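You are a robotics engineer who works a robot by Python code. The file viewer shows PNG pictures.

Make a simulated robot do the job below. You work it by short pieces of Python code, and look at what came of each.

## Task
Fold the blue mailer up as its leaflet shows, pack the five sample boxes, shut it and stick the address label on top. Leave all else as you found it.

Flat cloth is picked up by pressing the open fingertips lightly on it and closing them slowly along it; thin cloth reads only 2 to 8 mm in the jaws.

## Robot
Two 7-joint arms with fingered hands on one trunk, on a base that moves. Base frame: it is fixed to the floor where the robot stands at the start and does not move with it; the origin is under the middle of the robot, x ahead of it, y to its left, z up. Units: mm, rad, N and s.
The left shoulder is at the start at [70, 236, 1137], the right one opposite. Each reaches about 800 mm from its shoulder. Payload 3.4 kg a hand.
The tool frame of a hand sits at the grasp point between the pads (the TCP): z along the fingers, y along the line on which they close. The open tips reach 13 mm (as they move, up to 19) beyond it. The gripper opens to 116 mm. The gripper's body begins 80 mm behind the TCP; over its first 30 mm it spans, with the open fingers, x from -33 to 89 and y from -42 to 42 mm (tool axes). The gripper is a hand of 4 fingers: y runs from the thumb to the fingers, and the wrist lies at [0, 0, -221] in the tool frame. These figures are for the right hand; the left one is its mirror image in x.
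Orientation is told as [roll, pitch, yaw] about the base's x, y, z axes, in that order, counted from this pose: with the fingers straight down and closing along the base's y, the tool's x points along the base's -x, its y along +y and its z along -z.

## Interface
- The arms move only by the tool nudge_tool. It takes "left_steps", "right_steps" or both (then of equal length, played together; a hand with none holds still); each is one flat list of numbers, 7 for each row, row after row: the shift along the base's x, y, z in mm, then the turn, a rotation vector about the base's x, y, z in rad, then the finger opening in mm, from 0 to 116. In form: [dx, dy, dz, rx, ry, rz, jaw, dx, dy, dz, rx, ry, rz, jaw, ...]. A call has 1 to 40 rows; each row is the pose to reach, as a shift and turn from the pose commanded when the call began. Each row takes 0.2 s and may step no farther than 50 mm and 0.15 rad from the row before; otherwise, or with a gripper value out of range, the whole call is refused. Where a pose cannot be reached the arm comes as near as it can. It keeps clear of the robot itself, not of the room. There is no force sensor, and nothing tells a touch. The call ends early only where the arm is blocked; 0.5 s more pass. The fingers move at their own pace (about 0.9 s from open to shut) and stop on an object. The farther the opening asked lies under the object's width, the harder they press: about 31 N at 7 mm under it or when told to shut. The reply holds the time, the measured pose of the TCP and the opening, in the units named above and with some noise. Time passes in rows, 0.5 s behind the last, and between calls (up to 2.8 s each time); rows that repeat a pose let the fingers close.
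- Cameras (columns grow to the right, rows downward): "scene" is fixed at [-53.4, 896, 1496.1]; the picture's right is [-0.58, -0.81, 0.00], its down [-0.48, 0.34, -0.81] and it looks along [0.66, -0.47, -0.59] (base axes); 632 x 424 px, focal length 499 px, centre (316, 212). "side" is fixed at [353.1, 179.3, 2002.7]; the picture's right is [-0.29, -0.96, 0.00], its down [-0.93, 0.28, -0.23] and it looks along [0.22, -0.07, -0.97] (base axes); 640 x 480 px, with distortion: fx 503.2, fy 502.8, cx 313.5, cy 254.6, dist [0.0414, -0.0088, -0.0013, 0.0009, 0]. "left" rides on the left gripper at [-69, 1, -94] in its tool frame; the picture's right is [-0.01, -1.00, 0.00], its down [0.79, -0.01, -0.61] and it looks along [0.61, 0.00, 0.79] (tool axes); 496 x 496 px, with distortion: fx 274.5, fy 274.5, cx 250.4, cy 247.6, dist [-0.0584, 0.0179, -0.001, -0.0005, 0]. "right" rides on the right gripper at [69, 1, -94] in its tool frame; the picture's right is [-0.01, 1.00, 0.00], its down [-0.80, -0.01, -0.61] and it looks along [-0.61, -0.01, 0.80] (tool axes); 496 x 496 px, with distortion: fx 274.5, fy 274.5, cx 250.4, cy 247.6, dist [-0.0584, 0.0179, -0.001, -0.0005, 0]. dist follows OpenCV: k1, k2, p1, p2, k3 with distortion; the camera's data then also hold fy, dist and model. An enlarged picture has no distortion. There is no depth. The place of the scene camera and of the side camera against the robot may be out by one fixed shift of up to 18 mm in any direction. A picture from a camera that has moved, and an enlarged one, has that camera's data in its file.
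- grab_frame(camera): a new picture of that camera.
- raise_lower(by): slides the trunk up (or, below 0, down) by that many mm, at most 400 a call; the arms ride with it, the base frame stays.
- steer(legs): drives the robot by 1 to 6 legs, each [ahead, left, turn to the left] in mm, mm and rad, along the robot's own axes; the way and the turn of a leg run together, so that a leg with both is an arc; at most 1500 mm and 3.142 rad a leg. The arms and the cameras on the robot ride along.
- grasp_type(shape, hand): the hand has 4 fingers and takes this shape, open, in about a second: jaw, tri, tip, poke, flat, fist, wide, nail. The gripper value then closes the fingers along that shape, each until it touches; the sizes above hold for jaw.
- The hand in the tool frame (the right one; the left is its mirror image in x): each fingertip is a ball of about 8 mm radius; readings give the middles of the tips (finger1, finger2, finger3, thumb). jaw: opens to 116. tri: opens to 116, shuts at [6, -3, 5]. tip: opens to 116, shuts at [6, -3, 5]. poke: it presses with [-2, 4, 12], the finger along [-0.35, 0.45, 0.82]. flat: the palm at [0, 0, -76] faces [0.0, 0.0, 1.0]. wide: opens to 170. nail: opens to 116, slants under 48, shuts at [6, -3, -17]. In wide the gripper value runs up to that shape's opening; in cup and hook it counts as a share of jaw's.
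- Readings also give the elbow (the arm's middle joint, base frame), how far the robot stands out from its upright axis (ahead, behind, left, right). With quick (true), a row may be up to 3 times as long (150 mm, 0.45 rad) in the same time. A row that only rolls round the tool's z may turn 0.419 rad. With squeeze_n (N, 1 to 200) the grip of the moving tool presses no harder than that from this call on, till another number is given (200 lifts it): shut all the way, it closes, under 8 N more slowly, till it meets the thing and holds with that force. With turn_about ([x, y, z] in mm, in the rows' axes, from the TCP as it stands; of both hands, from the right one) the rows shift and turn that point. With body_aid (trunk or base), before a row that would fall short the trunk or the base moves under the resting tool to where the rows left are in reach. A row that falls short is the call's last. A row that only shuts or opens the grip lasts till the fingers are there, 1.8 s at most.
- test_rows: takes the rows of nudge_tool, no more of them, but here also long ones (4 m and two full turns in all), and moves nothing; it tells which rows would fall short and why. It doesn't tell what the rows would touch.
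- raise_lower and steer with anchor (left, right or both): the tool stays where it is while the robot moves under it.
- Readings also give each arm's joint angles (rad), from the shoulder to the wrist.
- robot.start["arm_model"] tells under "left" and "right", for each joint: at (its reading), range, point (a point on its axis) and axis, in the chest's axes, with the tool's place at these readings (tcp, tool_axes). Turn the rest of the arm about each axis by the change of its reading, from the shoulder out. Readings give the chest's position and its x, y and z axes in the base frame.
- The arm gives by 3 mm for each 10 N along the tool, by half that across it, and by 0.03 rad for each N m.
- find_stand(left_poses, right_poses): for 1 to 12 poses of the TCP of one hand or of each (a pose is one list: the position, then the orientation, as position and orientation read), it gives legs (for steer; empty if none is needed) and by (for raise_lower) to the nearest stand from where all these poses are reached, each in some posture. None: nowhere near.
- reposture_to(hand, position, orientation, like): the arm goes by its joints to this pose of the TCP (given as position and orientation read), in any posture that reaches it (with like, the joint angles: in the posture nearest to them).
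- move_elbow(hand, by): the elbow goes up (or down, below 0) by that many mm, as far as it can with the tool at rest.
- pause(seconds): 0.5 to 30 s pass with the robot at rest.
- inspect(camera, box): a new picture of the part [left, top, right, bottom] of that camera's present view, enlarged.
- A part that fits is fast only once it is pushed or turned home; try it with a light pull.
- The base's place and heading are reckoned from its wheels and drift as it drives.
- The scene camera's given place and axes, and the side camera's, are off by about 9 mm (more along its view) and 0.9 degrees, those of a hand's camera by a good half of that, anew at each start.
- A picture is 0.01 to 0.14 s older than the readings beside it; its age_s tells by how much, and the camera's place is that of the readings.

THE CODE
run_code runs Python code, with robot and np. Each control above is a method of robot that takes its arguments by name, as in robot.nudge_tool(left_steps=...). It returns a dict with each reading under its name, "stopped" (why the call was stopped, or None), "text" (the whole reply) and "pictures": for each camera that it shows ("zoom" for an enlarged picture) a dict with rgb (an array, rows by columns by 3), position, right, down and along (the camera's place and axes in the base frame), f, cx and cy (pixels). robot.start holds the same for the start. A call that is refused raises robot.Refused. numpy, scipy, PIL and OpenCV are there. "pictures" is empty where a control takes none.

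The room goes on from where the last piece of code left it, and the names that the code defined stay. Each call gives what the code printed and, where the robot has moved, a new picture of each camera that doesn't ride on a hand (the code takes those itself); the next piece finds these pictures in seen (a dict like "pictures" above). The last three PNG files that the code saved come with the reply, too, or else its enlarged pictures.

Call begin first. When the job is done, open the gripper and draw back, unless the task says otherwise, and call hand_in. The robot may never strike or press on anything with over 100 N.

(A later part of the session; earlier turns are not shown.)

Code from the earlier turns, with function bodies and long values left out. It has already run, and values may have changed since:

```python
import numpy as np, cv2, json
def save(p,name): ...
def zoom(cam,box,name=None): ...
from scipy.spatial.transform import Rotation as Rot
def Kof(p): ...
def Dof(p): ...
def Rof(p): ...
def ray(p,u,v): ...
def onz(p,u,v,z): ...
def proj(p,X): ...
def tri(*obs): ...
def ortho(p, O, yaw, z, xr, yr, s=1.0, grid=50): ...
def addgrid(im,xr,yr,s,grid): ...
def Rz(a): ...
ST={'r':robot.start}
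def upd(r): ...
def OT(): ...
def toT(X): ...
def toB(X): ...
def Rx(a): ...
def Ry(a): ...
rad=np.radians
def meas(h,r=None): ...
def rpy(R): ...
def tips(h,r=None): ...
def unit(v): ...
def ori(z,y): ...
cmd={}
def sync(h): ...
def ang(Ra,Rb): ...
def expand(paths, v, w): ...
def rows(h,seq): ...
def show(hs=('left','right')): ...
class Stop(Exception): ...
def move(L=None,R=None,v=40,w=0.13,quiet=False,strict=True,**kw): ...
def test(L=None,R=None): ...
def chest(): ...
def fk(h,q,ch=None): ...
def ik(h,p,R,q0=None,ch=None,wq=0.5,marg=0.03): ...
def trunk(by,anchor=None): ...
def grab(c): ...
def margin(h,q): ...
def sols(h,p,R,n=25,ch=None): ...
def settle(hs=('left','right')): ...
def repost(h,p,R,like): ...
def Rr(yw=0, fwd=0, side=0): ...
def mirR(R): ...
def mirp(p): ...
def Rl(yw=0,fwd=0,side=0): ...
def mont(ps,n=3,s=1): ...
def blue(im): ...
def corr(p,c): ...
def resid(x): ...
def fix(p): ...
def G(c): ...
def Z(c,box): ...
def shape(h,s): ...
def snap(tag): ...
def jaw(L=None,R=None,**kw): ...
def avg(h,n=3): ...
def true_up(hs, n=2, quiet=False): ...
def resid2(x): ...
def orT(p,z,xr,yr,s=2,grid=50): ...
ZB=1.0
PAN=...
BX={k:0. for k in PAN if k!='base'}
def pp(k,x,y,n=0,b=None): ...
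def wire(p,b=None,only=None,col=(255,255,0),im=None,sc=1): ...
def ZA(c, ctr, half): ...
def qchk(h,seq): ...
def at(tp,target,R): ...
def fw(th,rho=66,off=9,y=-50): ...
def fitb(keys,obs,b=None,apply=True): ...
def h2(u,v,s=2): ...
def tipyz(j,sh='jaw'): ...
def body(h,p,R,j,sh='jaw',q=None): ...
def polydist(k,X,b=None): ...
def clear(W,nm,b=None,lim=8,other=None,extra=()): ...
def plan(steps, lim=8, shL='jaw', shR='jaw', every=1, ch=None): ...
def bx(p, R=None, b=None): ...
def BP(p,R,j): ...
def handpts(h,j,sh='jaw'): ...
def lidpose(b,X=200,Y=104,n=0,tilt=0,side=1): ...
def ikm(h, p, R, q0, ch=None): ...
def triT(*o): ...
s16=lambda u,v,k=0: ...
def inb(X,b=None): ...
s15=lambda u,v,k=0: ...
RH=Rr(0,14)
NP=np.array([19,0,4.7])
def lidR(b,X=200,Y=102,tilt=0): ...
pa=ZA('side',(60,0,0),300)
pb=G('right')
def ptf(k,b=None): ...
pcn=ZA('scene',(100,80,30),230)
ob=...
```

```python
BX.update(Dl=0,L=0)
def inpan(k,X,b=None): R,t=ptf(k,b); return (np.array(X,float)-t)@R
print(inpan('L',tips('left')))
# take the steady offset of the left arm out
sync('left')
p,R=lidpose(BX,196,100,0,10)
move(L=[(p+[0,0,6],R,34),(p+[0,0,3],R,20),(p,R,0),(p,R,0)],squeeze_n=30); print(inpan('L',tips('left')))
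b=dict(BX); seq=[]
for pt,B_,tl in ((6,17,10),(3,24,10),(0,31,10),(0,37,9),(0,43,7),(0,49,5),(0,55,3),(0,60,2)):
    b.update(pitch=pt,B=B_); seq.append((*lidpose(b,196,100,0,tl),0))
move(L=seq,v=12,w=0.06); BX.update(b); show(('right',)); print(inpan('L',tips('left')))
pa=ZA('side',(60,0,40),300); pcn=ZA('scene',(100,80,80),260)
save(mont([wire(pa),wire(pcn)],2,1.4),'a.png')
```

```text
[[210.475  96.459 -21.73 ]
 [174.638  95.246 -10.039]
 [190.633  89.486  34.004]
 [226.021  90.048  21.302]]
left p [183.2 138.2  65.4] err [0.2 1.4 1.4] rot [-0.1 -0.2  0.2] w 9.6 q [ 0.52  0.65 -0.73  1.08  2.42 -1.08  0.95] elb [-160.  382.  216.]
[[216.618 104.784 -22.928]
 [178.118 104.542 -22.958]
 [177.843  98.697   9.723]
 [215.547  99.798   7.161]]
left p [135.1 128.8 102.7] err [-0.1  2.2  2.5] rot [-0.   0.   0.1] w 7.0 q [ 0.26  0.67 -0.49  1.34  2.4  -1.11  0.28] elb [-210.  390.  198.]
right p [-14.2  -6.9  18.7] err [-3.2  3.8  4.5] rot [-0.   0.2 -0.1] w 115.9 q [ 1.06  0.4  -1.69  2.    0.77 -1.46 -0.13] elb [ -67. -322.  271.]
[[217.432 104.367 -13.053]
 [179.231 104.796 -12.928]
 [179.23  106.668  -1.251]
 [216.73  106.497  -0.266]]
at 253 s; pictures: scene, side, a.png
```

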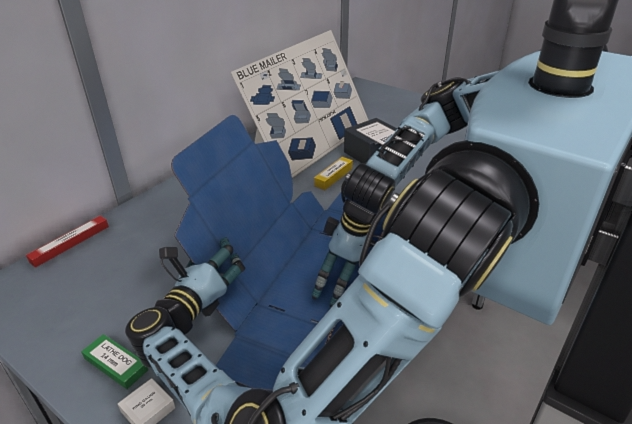

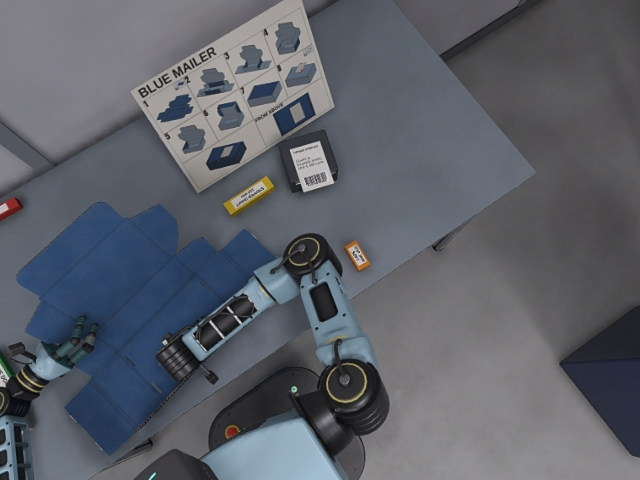

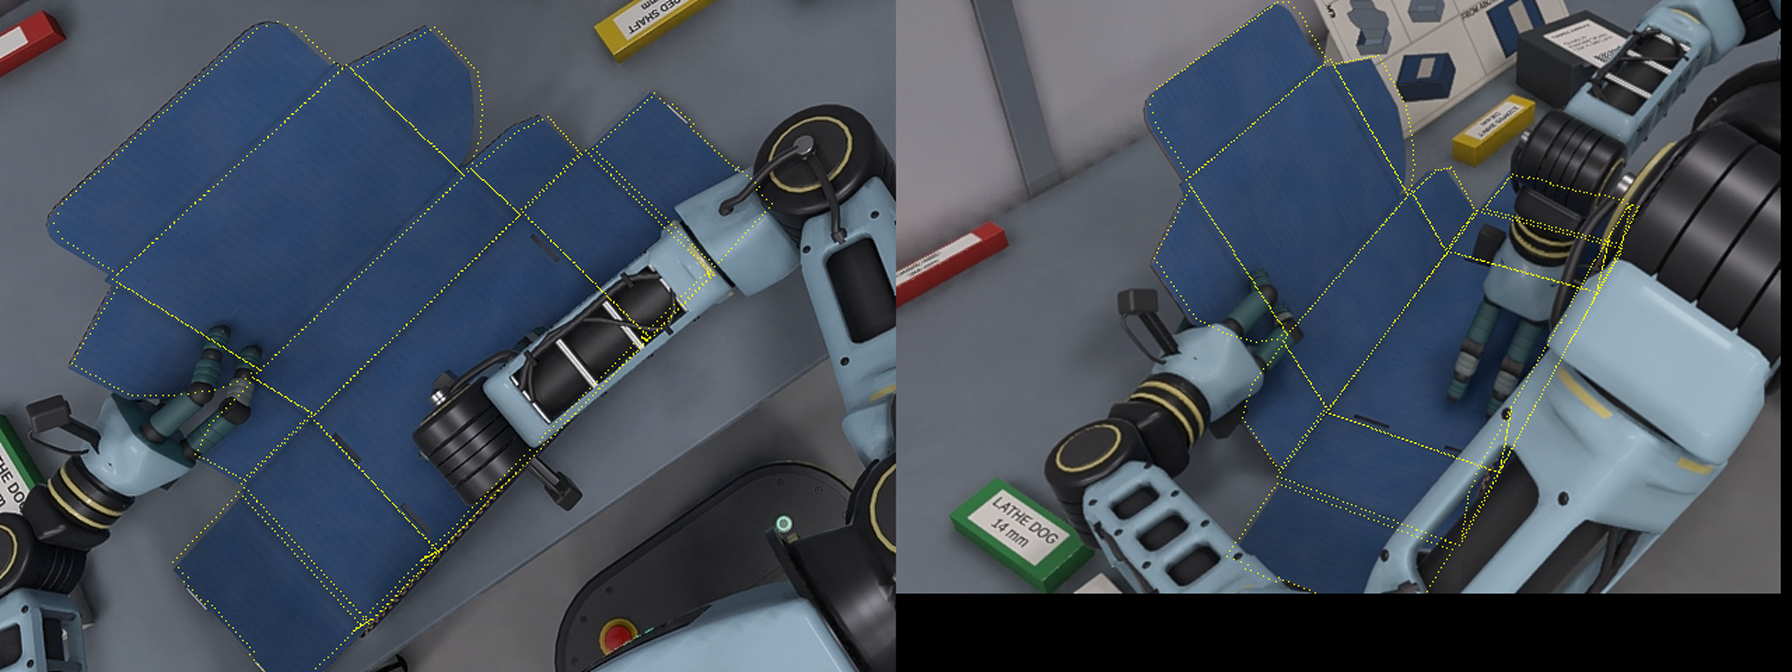

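```python
seq=[]
for B_,L_ in ((66,0),(72,0),(78,0),(84,0),(90,0),(95,-2),(100,-4)):
    b.update(B=B_,L=L_); seq.append((*lidpose(b,196,100,2,0),0))
move(L=seq,v=12,w=0.06); BX.update(b); show(('right',)); print(inpan('L',tips('left')))
pa=ZA('side',(40,0,80),300); pcn=ZA('scene',(60,60,130),260)
save(mont([wire(pa),wire(pcn)],2,1.4),'a.png')
```

```text
left p [ 58.  111.8 115.6] err [-2.4  1.2  1.7] rot [-0.  -0.4  0.2] w 7.0 q [-0.05  0.72 -0.32  1.68  2.35 -1.04 -0.32] elb [-278.  408.  189.]
right p [-14.1  -7.3  18.3] err [-3.1  3.4  4.1] rot [ 0.   0.3 -0.1] w 115.9 q [ 1.06  0.4  -1.69  2.    0.77 -1.46 -0.13] elb [ -67. -322.  271.]
[[216.683 104.436  -7.954]
 [178.899 103.867 -10.122]
 [178.812 106.128   1.485]
 [216.304 105.999   2.749]]
at 256 s; pictures: scene, side, a.png
```

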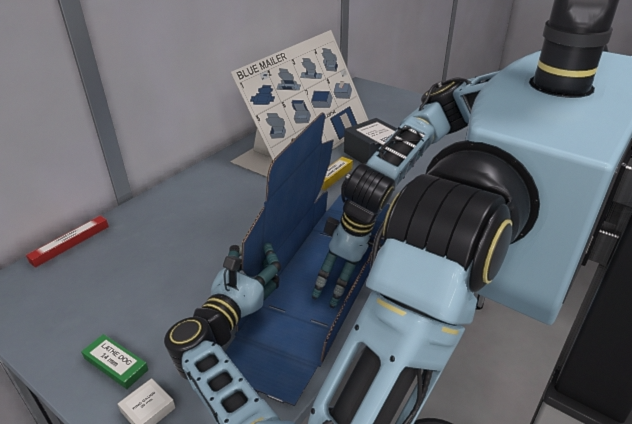

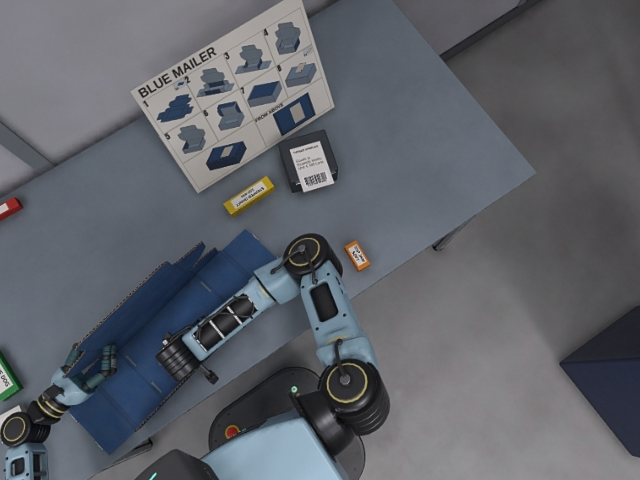

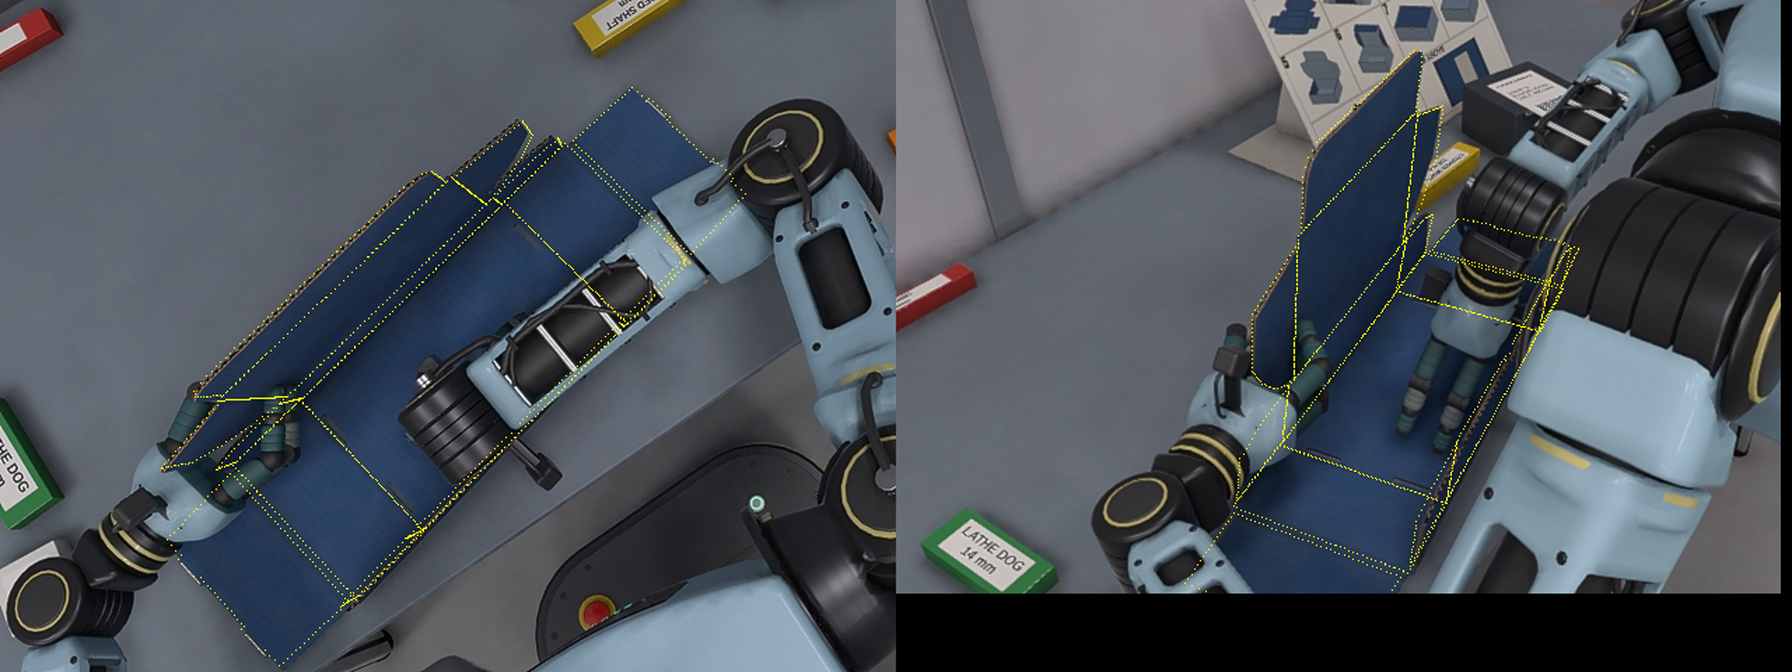

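```python
seq=[]
for B_,L_ in ((105,-8),(110,-12),(115,-16),(120,-20),(124,-23),(127,-25)):
    b.update(B=B_,L=L_); seq.append((*lidpose(b,196,100,3,0),0))
move(L=seq,v=12,w=0.06); BX.update(b); show(('right',)); print(inpan('L',tips('left')))
pa=ZA('side',(20,0,80),270); pcn=ZA('scene',(20,60,130),230)
save(mont([wire(pa,sc=2)],1),'a.png'); save(mont([wire(pcn,sc=2)],1),'b.png')
```

```text
left p [ 22.1 103.6 103.5] err [-1.4  0.9  4.9] rot [-0.1 -1.1  0.1] w 6.4 q [-0.2   0.71 -0.27  1.76  2.32 -1.03 -0.48] elb [-306.  400.  189.]
right p [-14.8  -6.5  17.5] err [-3.8  4.2  3.3] rot [-0.   0.3  0. ] w 115.8 q [ 1.06  0.4  -1.69  2.    0.77 -1.45 -0.14] elb [ -67. -322.  271.]
[[221.102 104.336  -7.793]
 [182.475 103.824 -12.001]
 [181.645 105.372   0.092]
 [219.297 104.383   3.376]]
at 258 s; pictures: scene, side, a.png, b.png
```

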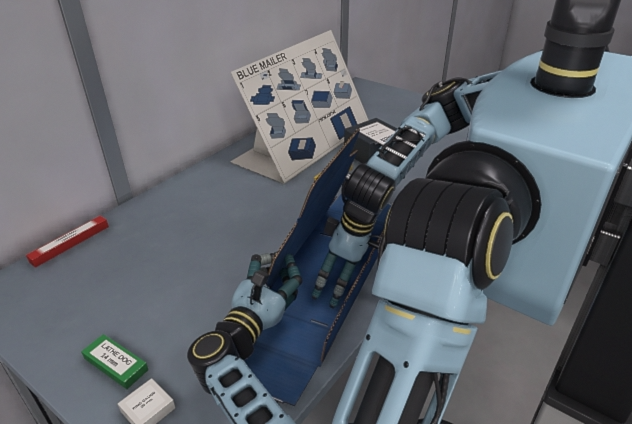

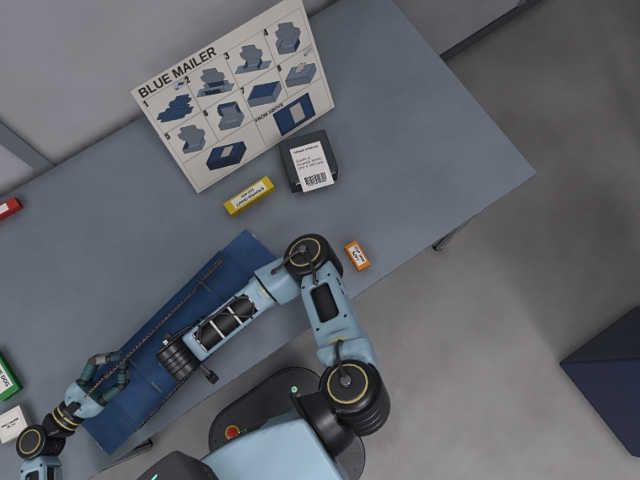

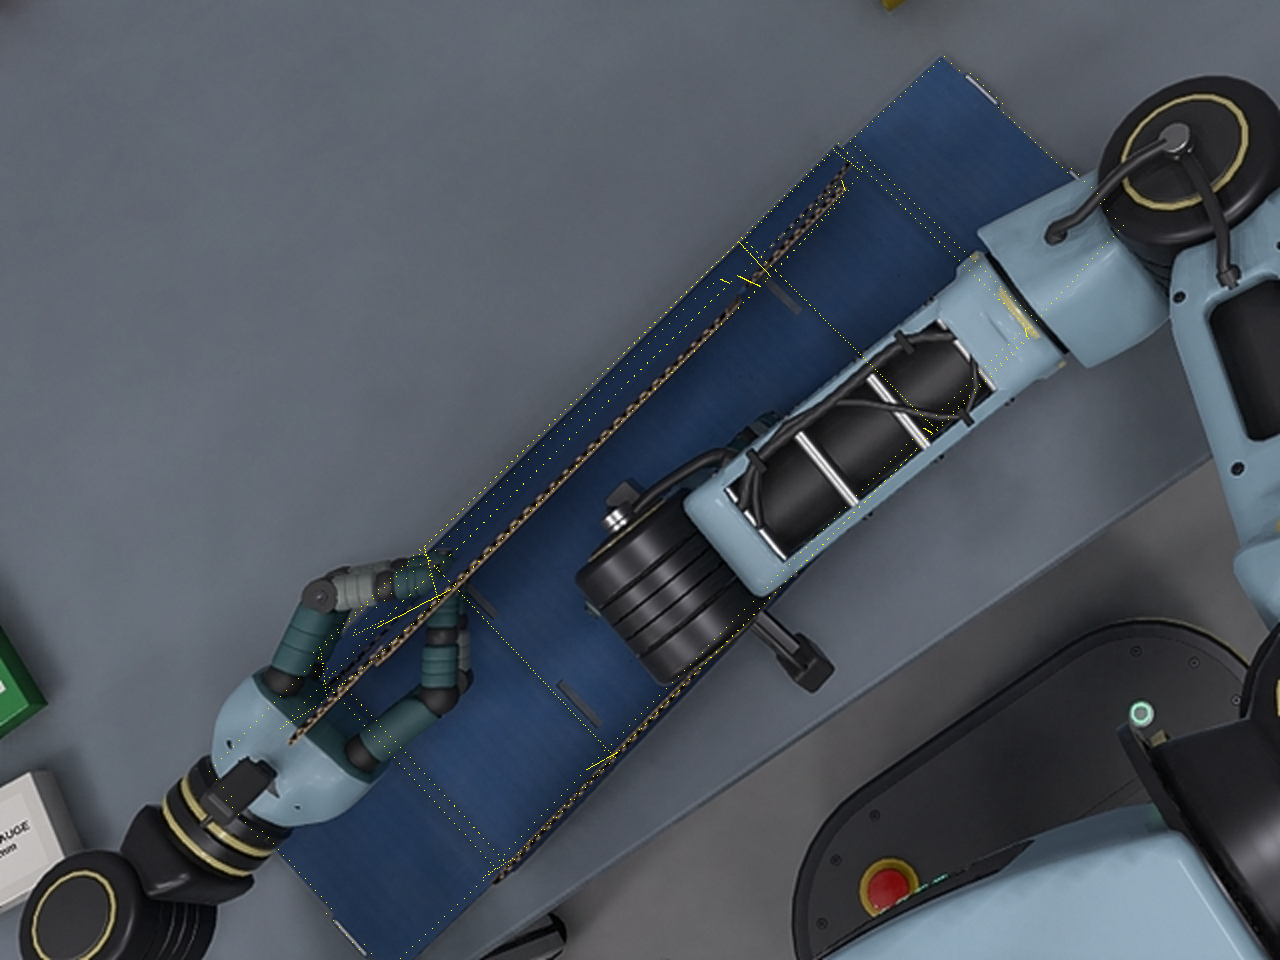

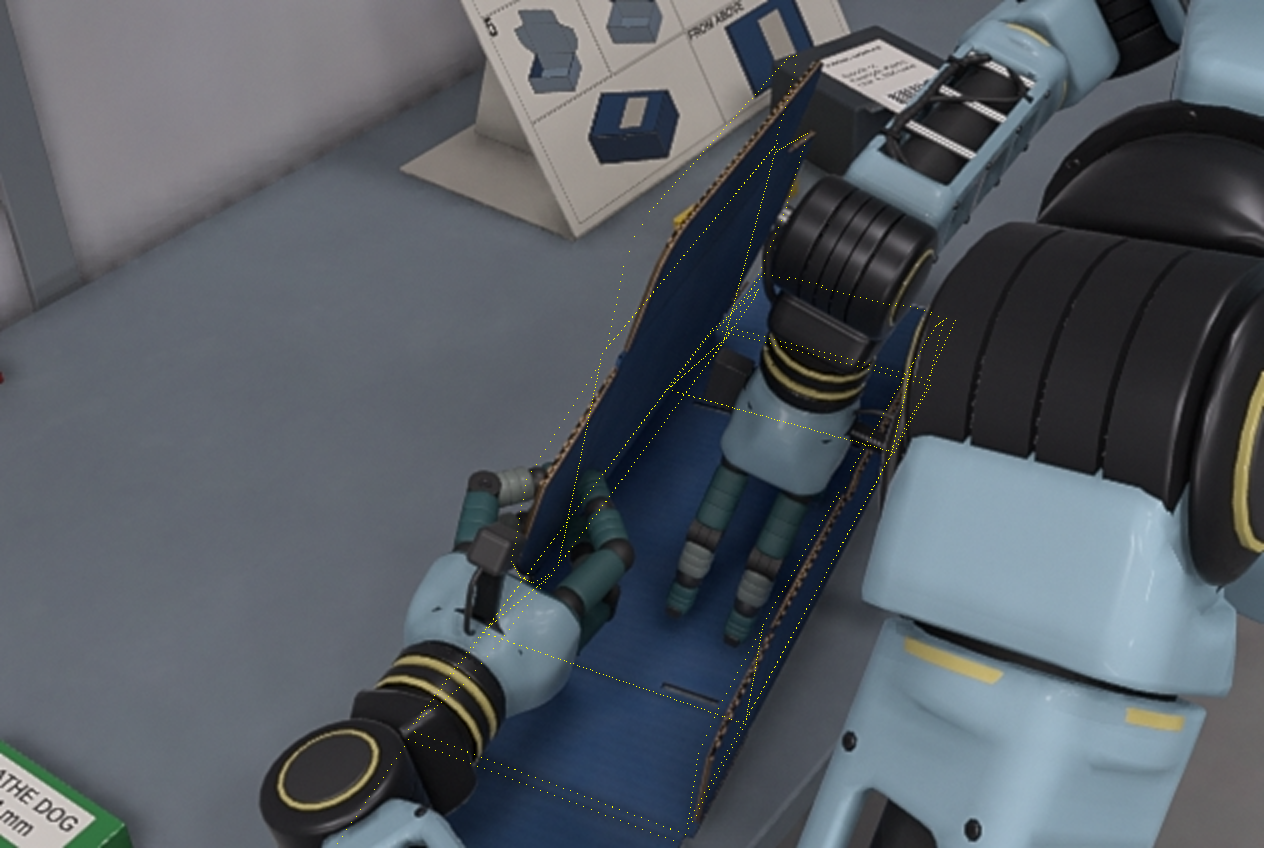

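```python
seq=[]
for B_,L_ in ((130,-28),(133,-31),(134,-32)):
    b.update(B=B_,L=L_); seq.append((*lidpose(b,196,100,3,0),0))
move(L=seq,v=12,w=0.06); BX.update(b); print(inpan('L',tips('left')))
seq=[]
for B_,L_,n in ((125,-24,3),(115,-16,2),(105,-9,1),(95,-4,0),(88,-1,0),(85,0,0)):
    b.update(B=B_,L=L_); seq.append((*lidpose(b,198,100,n,0),0))
move(L=seq,v=12,w=0.06); BX.update(b); print(inpan('L',tips('left')))
jaw(L=50); upd(robot.pause(seconds=1))
pa=ZA('side',(20,0,80),270); pcn=ZA('scene',(20,60,130),230)
save(mont([wire(pa,sc=2)],1),'a.png'); save(mont([wire(pcn,sc=2)],1),'b.png')
```

```text
left p [ 14.9 102.5  98.9] err [-1.6  1.3  6.5] rot [-0.2 -1.4  0.1] w 6.7 q [-0.21  0.71 -0.28  1.76  2.34 -1.02 -0.52] elb [-310.  402.  189.]
[[222.649 104.809  -7.925]
 [184.044 104.217 -12.324]
 [183.151 105.774  -0.236]
 [220.65  105.655   4.635]]
left p [ 87.6 116.7 119.9] err [-1.6 -0.1  2.8] rot [-0.1  0.2 -0.1] w 6.7 q [ 0.08  0.72 -0.38  1.57  2.37 -1.08 -0.11] elb [-247.  401.  194.]
[[219.153 102.94   -9.91 ]
 [182.147 102.491 -11.779]
 [180.89  104.612   1.222]
 [218.796 103.561   2.59 ]]
at 265 s; pictures: scene, side, a.png, b.png
```

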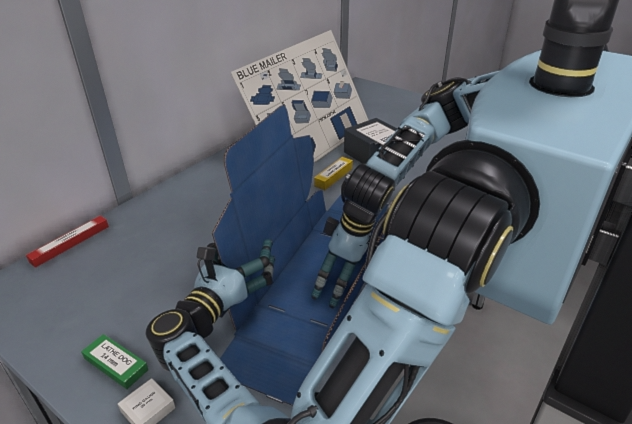

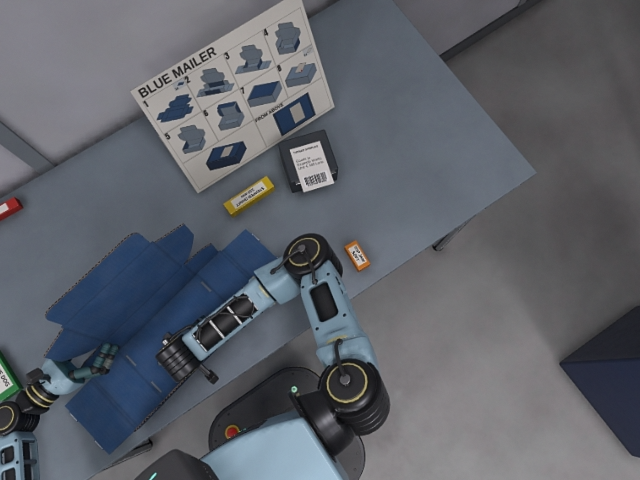

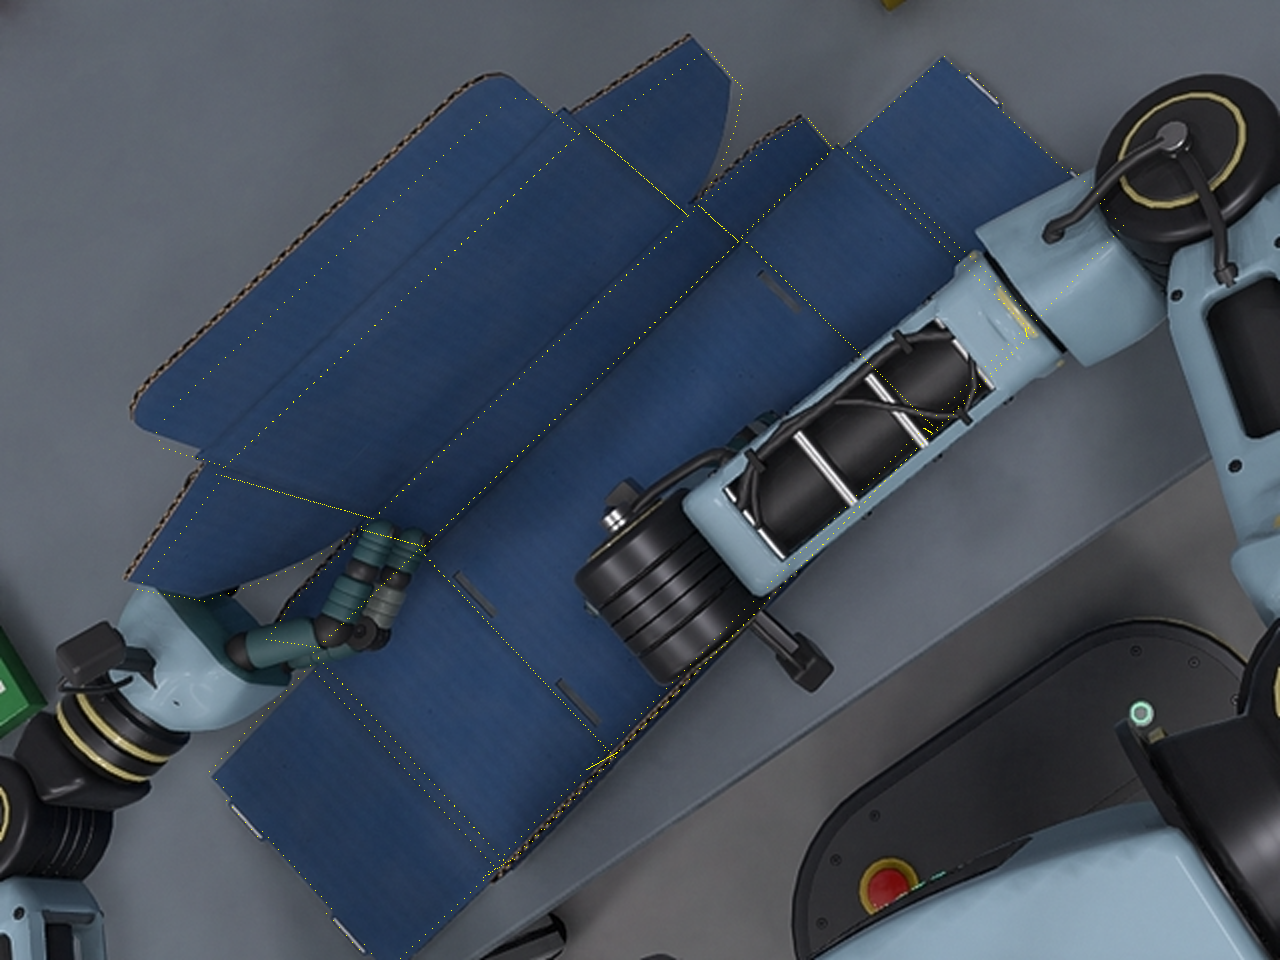

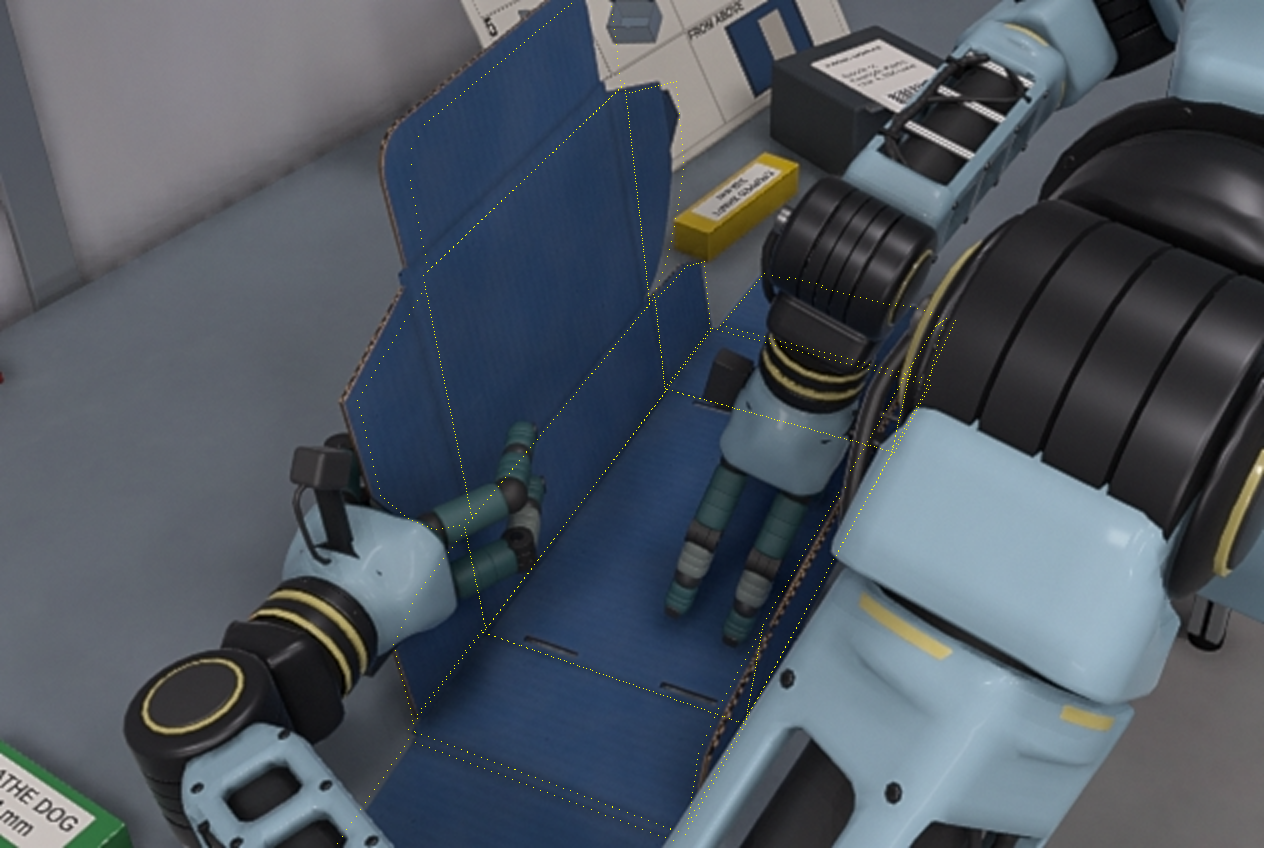

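```python
fitb(['x','y','yaw','B','L','F'],[(pa,k,h2(*a)) for k,a in [(('Ir',75,-285),(943,56)),(('Il',75,285),(212,776)),(('EBr',141,-199),(803,117)),(('Dr',287,-182),(690,37)),(('Dl',287,182),(127,578)),(('L',316.5,-114),(566,108)),(('L',316.5,114),(197,456)),(('EFl',-141,199),(497,880))]]+[(pcn,k,h2(*a)) for k,a in [(('L',316.5,114),(400,273)),(('Dl',287,182),(342,401)),(('EBr',141,-199),(703,262))]])
save(mont([wire(G('left'),sc=1.6),wire(G('right'),sc=1.6)],2),'a.png')
```

```text
{'x': 20.3, 'y': -5.3, 'yaw': 12.7, 'B': 84.7, 'L': -5.0, 'F': 81.1} resid mm [-0.8 -0.9  0.7  0.5  1.5  0.   0.3 -1.4 -0.8 -0.5 -0.5  0.1  1.5  0.4 -2.   2.   0.6  0.4 -0.3 -1.3 -0.5 -0.5]
at 265 s; pictures: a.png
```

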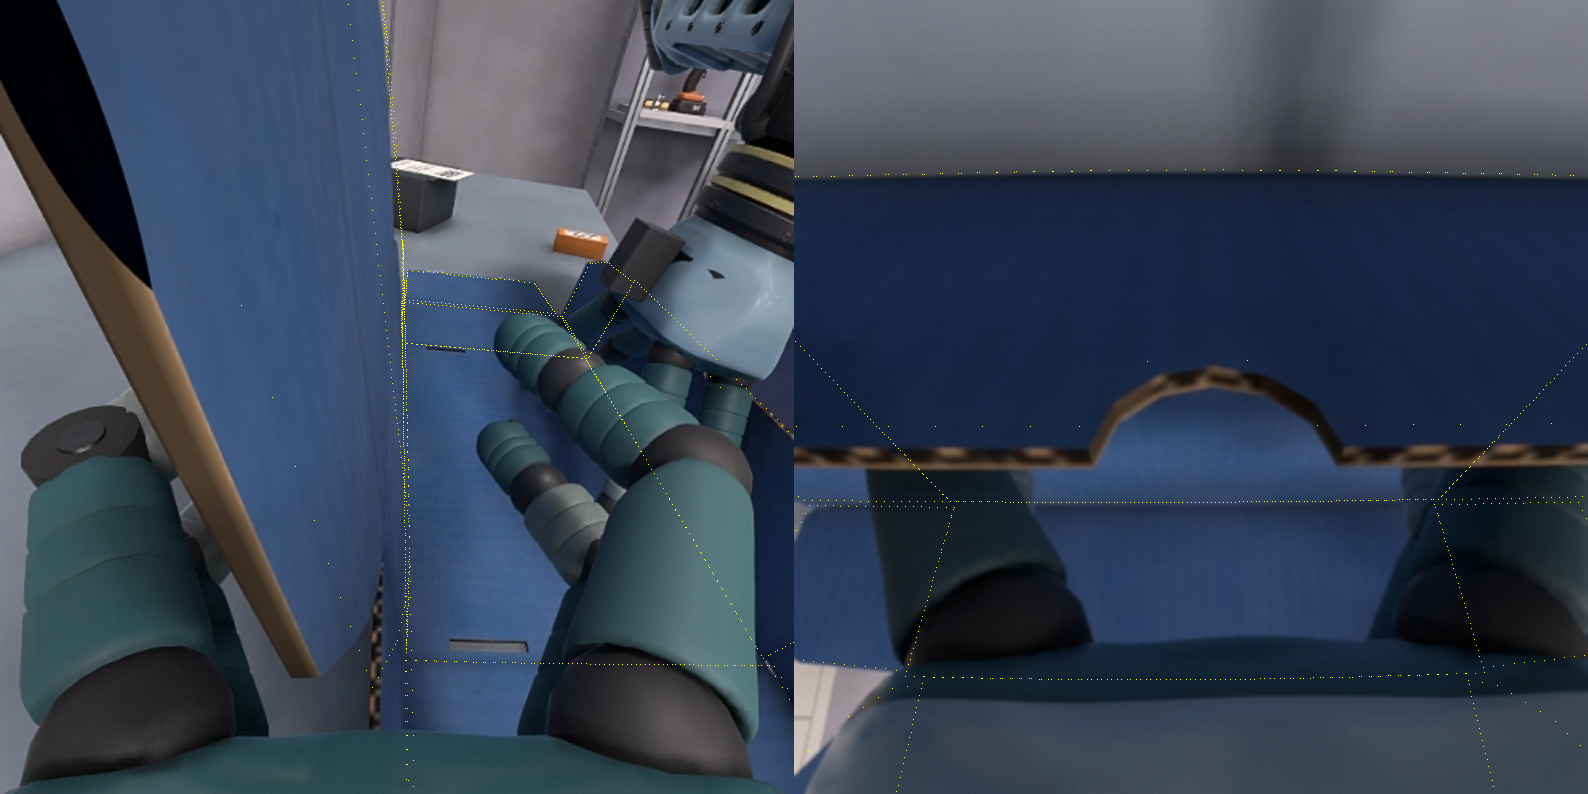

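```python
BX['F']=83; b=dict(BX)
p,R=lidpose(b,197,101,2,0); move(L=[(p,R,50),(p,R,20),(p,R,0),(p,R,0),(p,R,0)],squeeze_n=30,quiet=True); print(inpan('L',tips('left')))
seq=[]
for B_,L_ in ((90,-5),(97,-6),(105,-9),(112,-14),(120,-20),(127,-25),(132,-29),(136,-32),(138,-34)):
    b.update(B=B_,L=L_); seq.append((*lidpose(b,197,101,3,0),0))
move(L=seq,v=12,w=0.06); print(inpan('L',tips('left'),b))
seq=[]
for B_,L_,n in ((130,-28,3),(120,-20,3),(110,-12,2),(100,-7,2),(92,-5,2),(88,-4,2)):
    b.update(B=B_,L=L_); seq.append((*lidpose(b,198,101,n,0),0))
move(L=seq,v=12,w=0.06); BX.update(b)
jaw(L=60); upd(robot.pause(seconds=1))
pa=ZA('side',(20,0,80),270); pcn=ZA('scene',(20,60,130),230)
save(mont([wire(pa,sc=2)],1),'a.png'); save(mont([wire(pcn,sc=2)],1),'b.png')
```

```text
[[216.874 107.259  -2.26 ]
 [179.098 105.046  -5.508]
 [178.543 106.674   5.986]
 [216.329 106.788   9.539]]
left p [  7.  102.5  94. ] err [-1.8  2.2  4.8] rot [-0.1 -1.2 -0. ] w 16.3 q [-0.25  0.7  -0.26  1.78  2.32 -1.02 -0.56] elb [-321.  397.  188.]
[[220.572 109.205   0.378]
 [183.495 106.966  -5.382]
 [183.26  107.147   6.116]
 [221.138 107.29   12.489]]
left p [ 80.  117.6 119.1] err [-1.3  1.   1.7] rot [-0.2 -0.1 -0.3] w 15.8 q [ 0.05  0.74 -0.38  1.6   2.39 -1.06 -0.11] elb [-258.  406.  195.]
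at 276 s; pictures: scene, side, a.png, b.png
```

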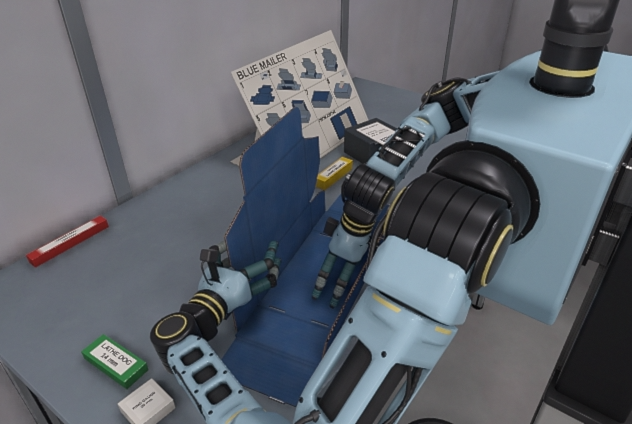

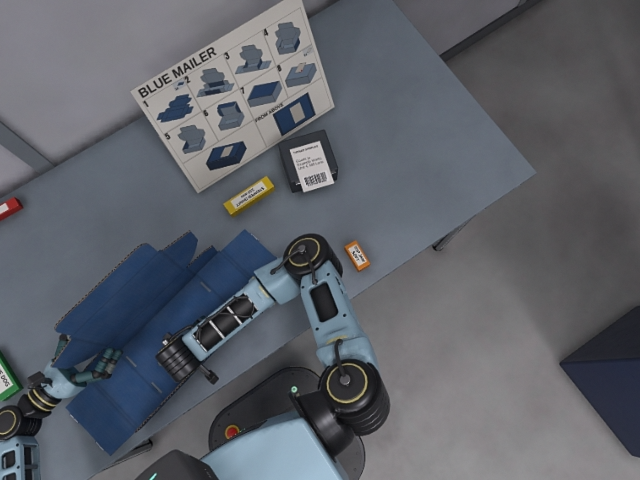

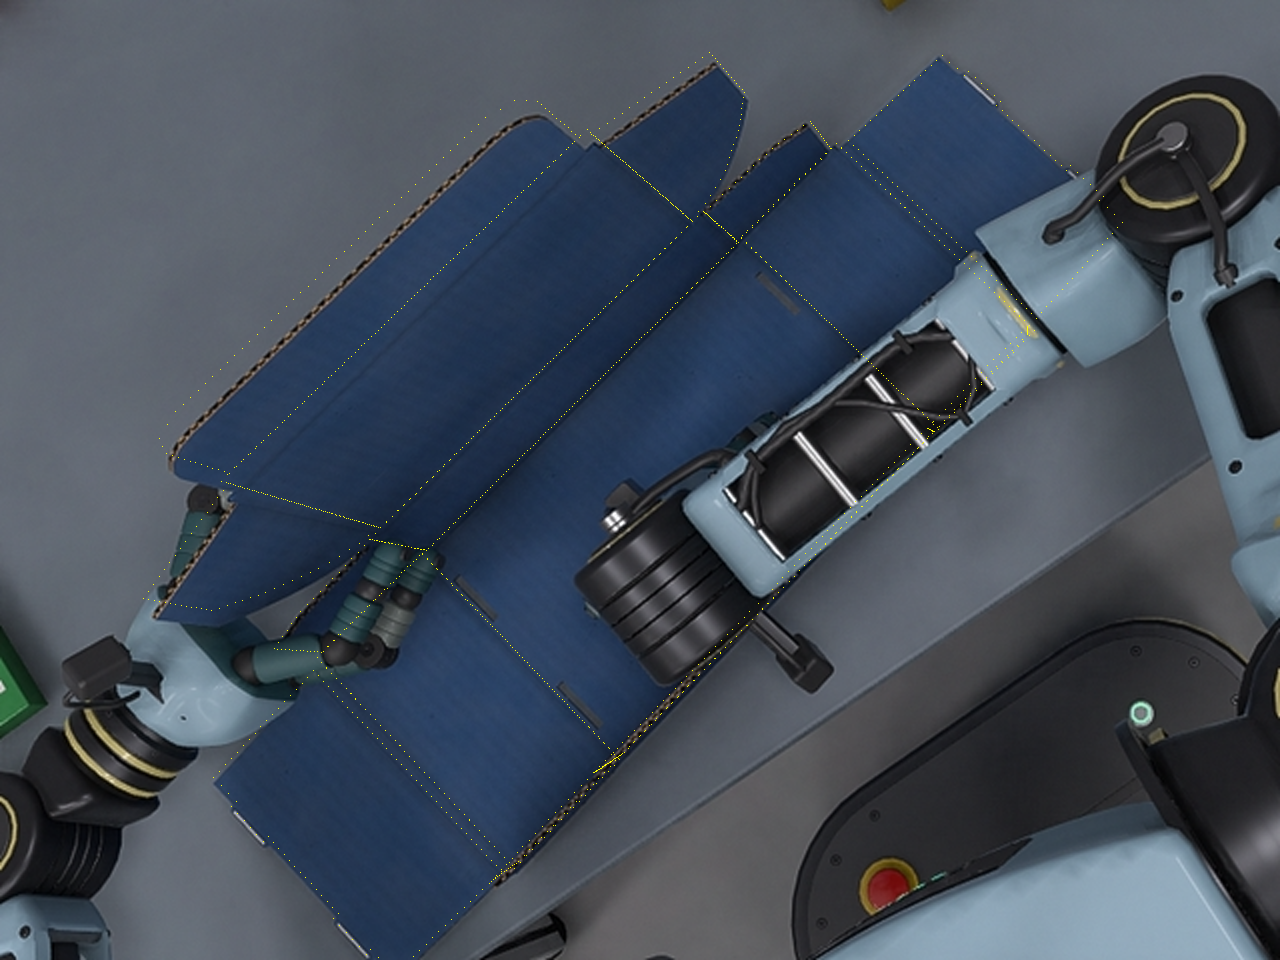

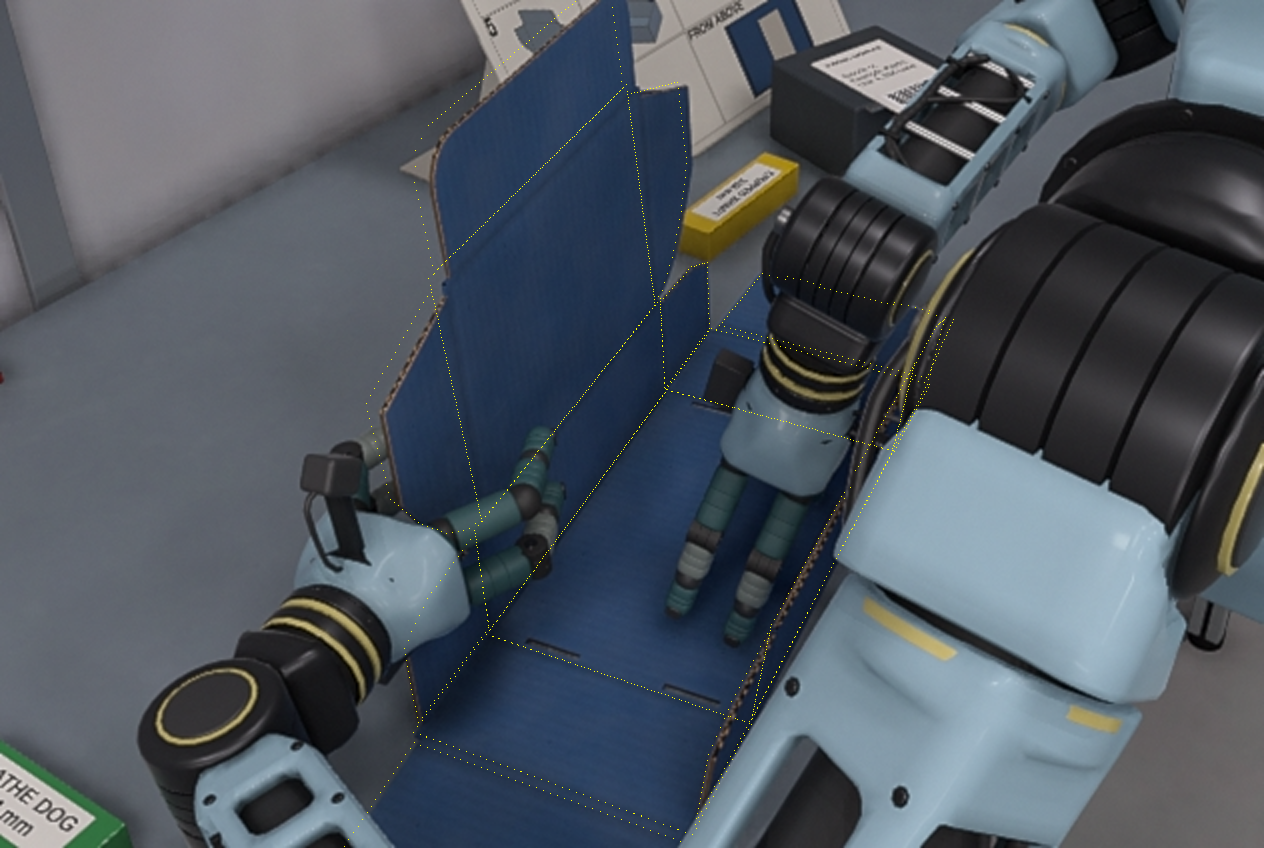

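```python
BX.update(B=89,L=-2.5,x=19,y=-5,yaw=13)
p,R,_=cmd['left']; eyb=bx((0,1,0))-bx((0,0,0))
move(L=[(p+eyb*110+[0,0,10],R,60),(p+eyb*150+[0,0,70],R,60)],v=25,quiet=True)
move(R=[(cmd['right'][0]+[0,0,20],None,116),BP((-45,-5,125),RH,116)],v=25,quiet=True)
st=[(None,BP((-70,-5,125),Rr(45,7),60),{}),(None,BP((-87,0,120),Rr(90,0),40),{}),(None,BP((-87,0,56),Rr(90,0),40),{})]
plan(st)
q=np.array(ST['r']['left_joint angles'])
for p,R,j in expand({'left':[((20,290,190),Rl(0,0),60)]},60,0.35)['left']:
    q,e=ikm('left',p,R,q); print(p.round(0),R[:,2].round(1),round(e,1),q.round(2),fk('left',q)[2][3].round(0))
```

```text
0 r ('e0 m0.28', [1.3, 0.5, -1.5, 2.2, 1.2, -1.6, -0.9]) {}
1 r ('e0 m0.34', [1.3, 0.4, -1.6, 2.2, 1.3, -1.6, -1.6]) {}
2 r ('e0 m0.42', [1.2, 0.4, -1.7, 2.1, 1.2, -1.5, -1.7]) {}
[ 44. 267. 188.] [ 0.  -1.  -0.2] 0.0 [-0.03  0.96  0.03  1.56  2.36 -1.56 -0.09] [-266.  455.  244.]
[ 40. 271. 188.] [-0.1 -0.9 -0.4] 0.0 [ 0.23  1.15 -0.29  1.54  2.37 -1.59 -0.31] [-236.  478.  293.]
[ 36. 274. 189.] [-0.2 -0.8 -0.6] 0.0 [ 0.69  1.3  -0.8   1.58  2.34 -1.58 -0.5 ] [-215.  489.  343.]
[ 32. 278. 189.] [-0.3 -0.6 -0.7] 0.0 [ 1.42  1.35 -1.55  1.68  2.27 -1.52 -0.64] [-202.  491.  389.]
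[ 28. 282. 189.] [-0.2 -0.4 -0.9] 0.0 [ 1.87  1.33 -1.97  1.82  2.12 -1.48 -0.72] [-199.  490.  418.]
[ 24. 286. 190.] [-0.1 -0.2 -1. ] 0.0 [ 1.95  1.33 -1.98  2.    1.89 -1.49 -0.74] [-203.  491.  424.]
[ 20. 290. 190.] [ 0. -0. -1.] 0.0 [ 1.99  1.35 -1.99  2.19  1.64 -1.52 -0.75] [-208.  492.  426.]
at 280 s; pictures: scene, side
```

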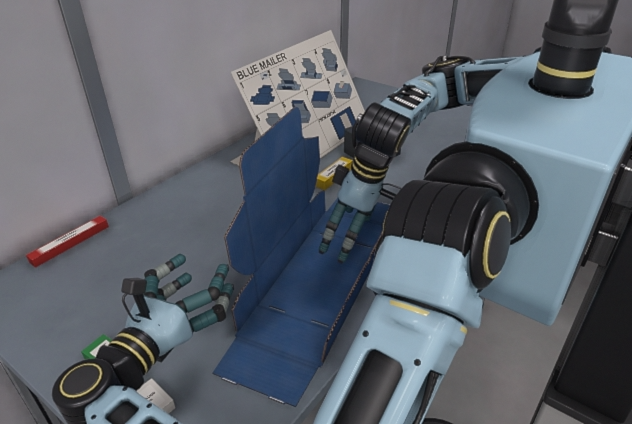

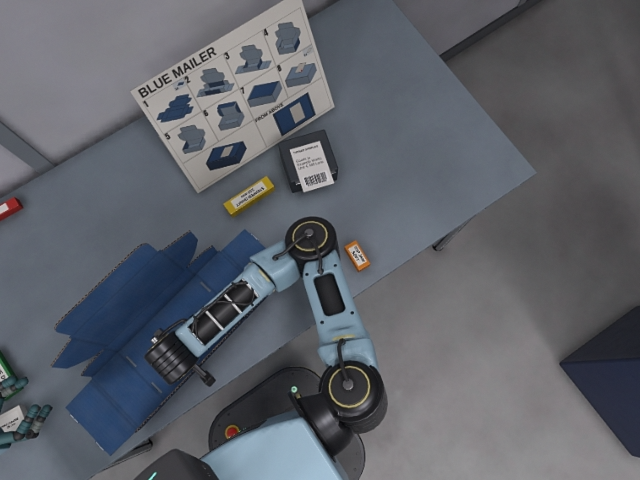

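```python
move(L=[((20,300,200),Rl(0,0),60)])
move(R=[BP((-70,-5,125),Rr(45,7),60),BP((-87,0,120),Rr(90,0),40)],quiet=True); true_up('right',1)
move(R=[BP((-87,0,56),Rr(90,0),40)],v=20,quiet=True)
jaw(R=0,squeeze_n=14)
b0=dict(BX); seq=[BP((-87,0,60),Rr(90,0),0)]
for f in np.linspace(0,1,9)[1:]:
    BX.update(x=b0['x']+(40-b0['x'])*f,y=b0['y']+(-12-b0['y'])*f,yaw=b0['yaw']*(1-f)-1.0*f); seq.append(BP((-87,0,60),Rr(90,0),0))
seq.append(BP((-87,0,56),Rr(90,0),0))
move(R=seq); jaw(R=40)
move(R=[BP((-87,0,130),Rr(90,0),40),BP((-40,-260,190),Rr(45,0),116)],L=[(None,None,None),BP((-40,260,190),Rl(45,0),116)]); true_up(('left','right'),1,True)
BX['yaw']=0
pa=ZA('side',(40,0,80),290); pl=G('left'); pb=G('right')
save(mont([wire(pa,sc=2)],1),'a.png'); save(mont([wire(pl,sc=1.6),wire(pb,sc=1.6)],2),'b.png')
```

```text
left p [ 19.7 302.2 201.2] err [-0.3  2.2  1.2] rot [-0.2  0.2 -0.2] w 59.7 q [ 0.66  1.26 -0.52  2.18  1.47 -1.84 -0.8 ] elb [-211.  485.  347.]
right p [-66.8 -24.9 120.7] err [-1.  -0.3  0.7] rot [ 0.2 -0.   0.2] w 39.4 q [ 1.34  0.42 -1.6   2.18  1.32 -1.59 -1.61] elb [ -39. -330.  347.]
right p [-47.5 -12.3  57.6] err [-0.5 -1.8  1.6] rot [ 0.2 -0.   0.1] w 0.1 q [ 1.22  0.38 -1.68  2.02  1.17 -1.5  -1.46] elb [ -50. -315.  309.]
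left p [  2.4 249.8 191.8] err [-2.2  1.1  1.8] rot [ 0.3  0.2 -0.2] w 115.1 q [ 0.78  1.16 -0.68  2.28  1.44 -1.87 -1.41] elb [-189.  475.  329.]
right p [  -6.6 -272.7  193.9] err [-2.1 -1.4  3.9] rot [ 0.  -0.1 -0.1] w 115.6 q [ 1.36  1.34 -1.31  2.31  1.57 -1.64 -1.39] elb [-206. -503.  391.]
at 300 s; pictures: scene, side, a.png, b.png
```

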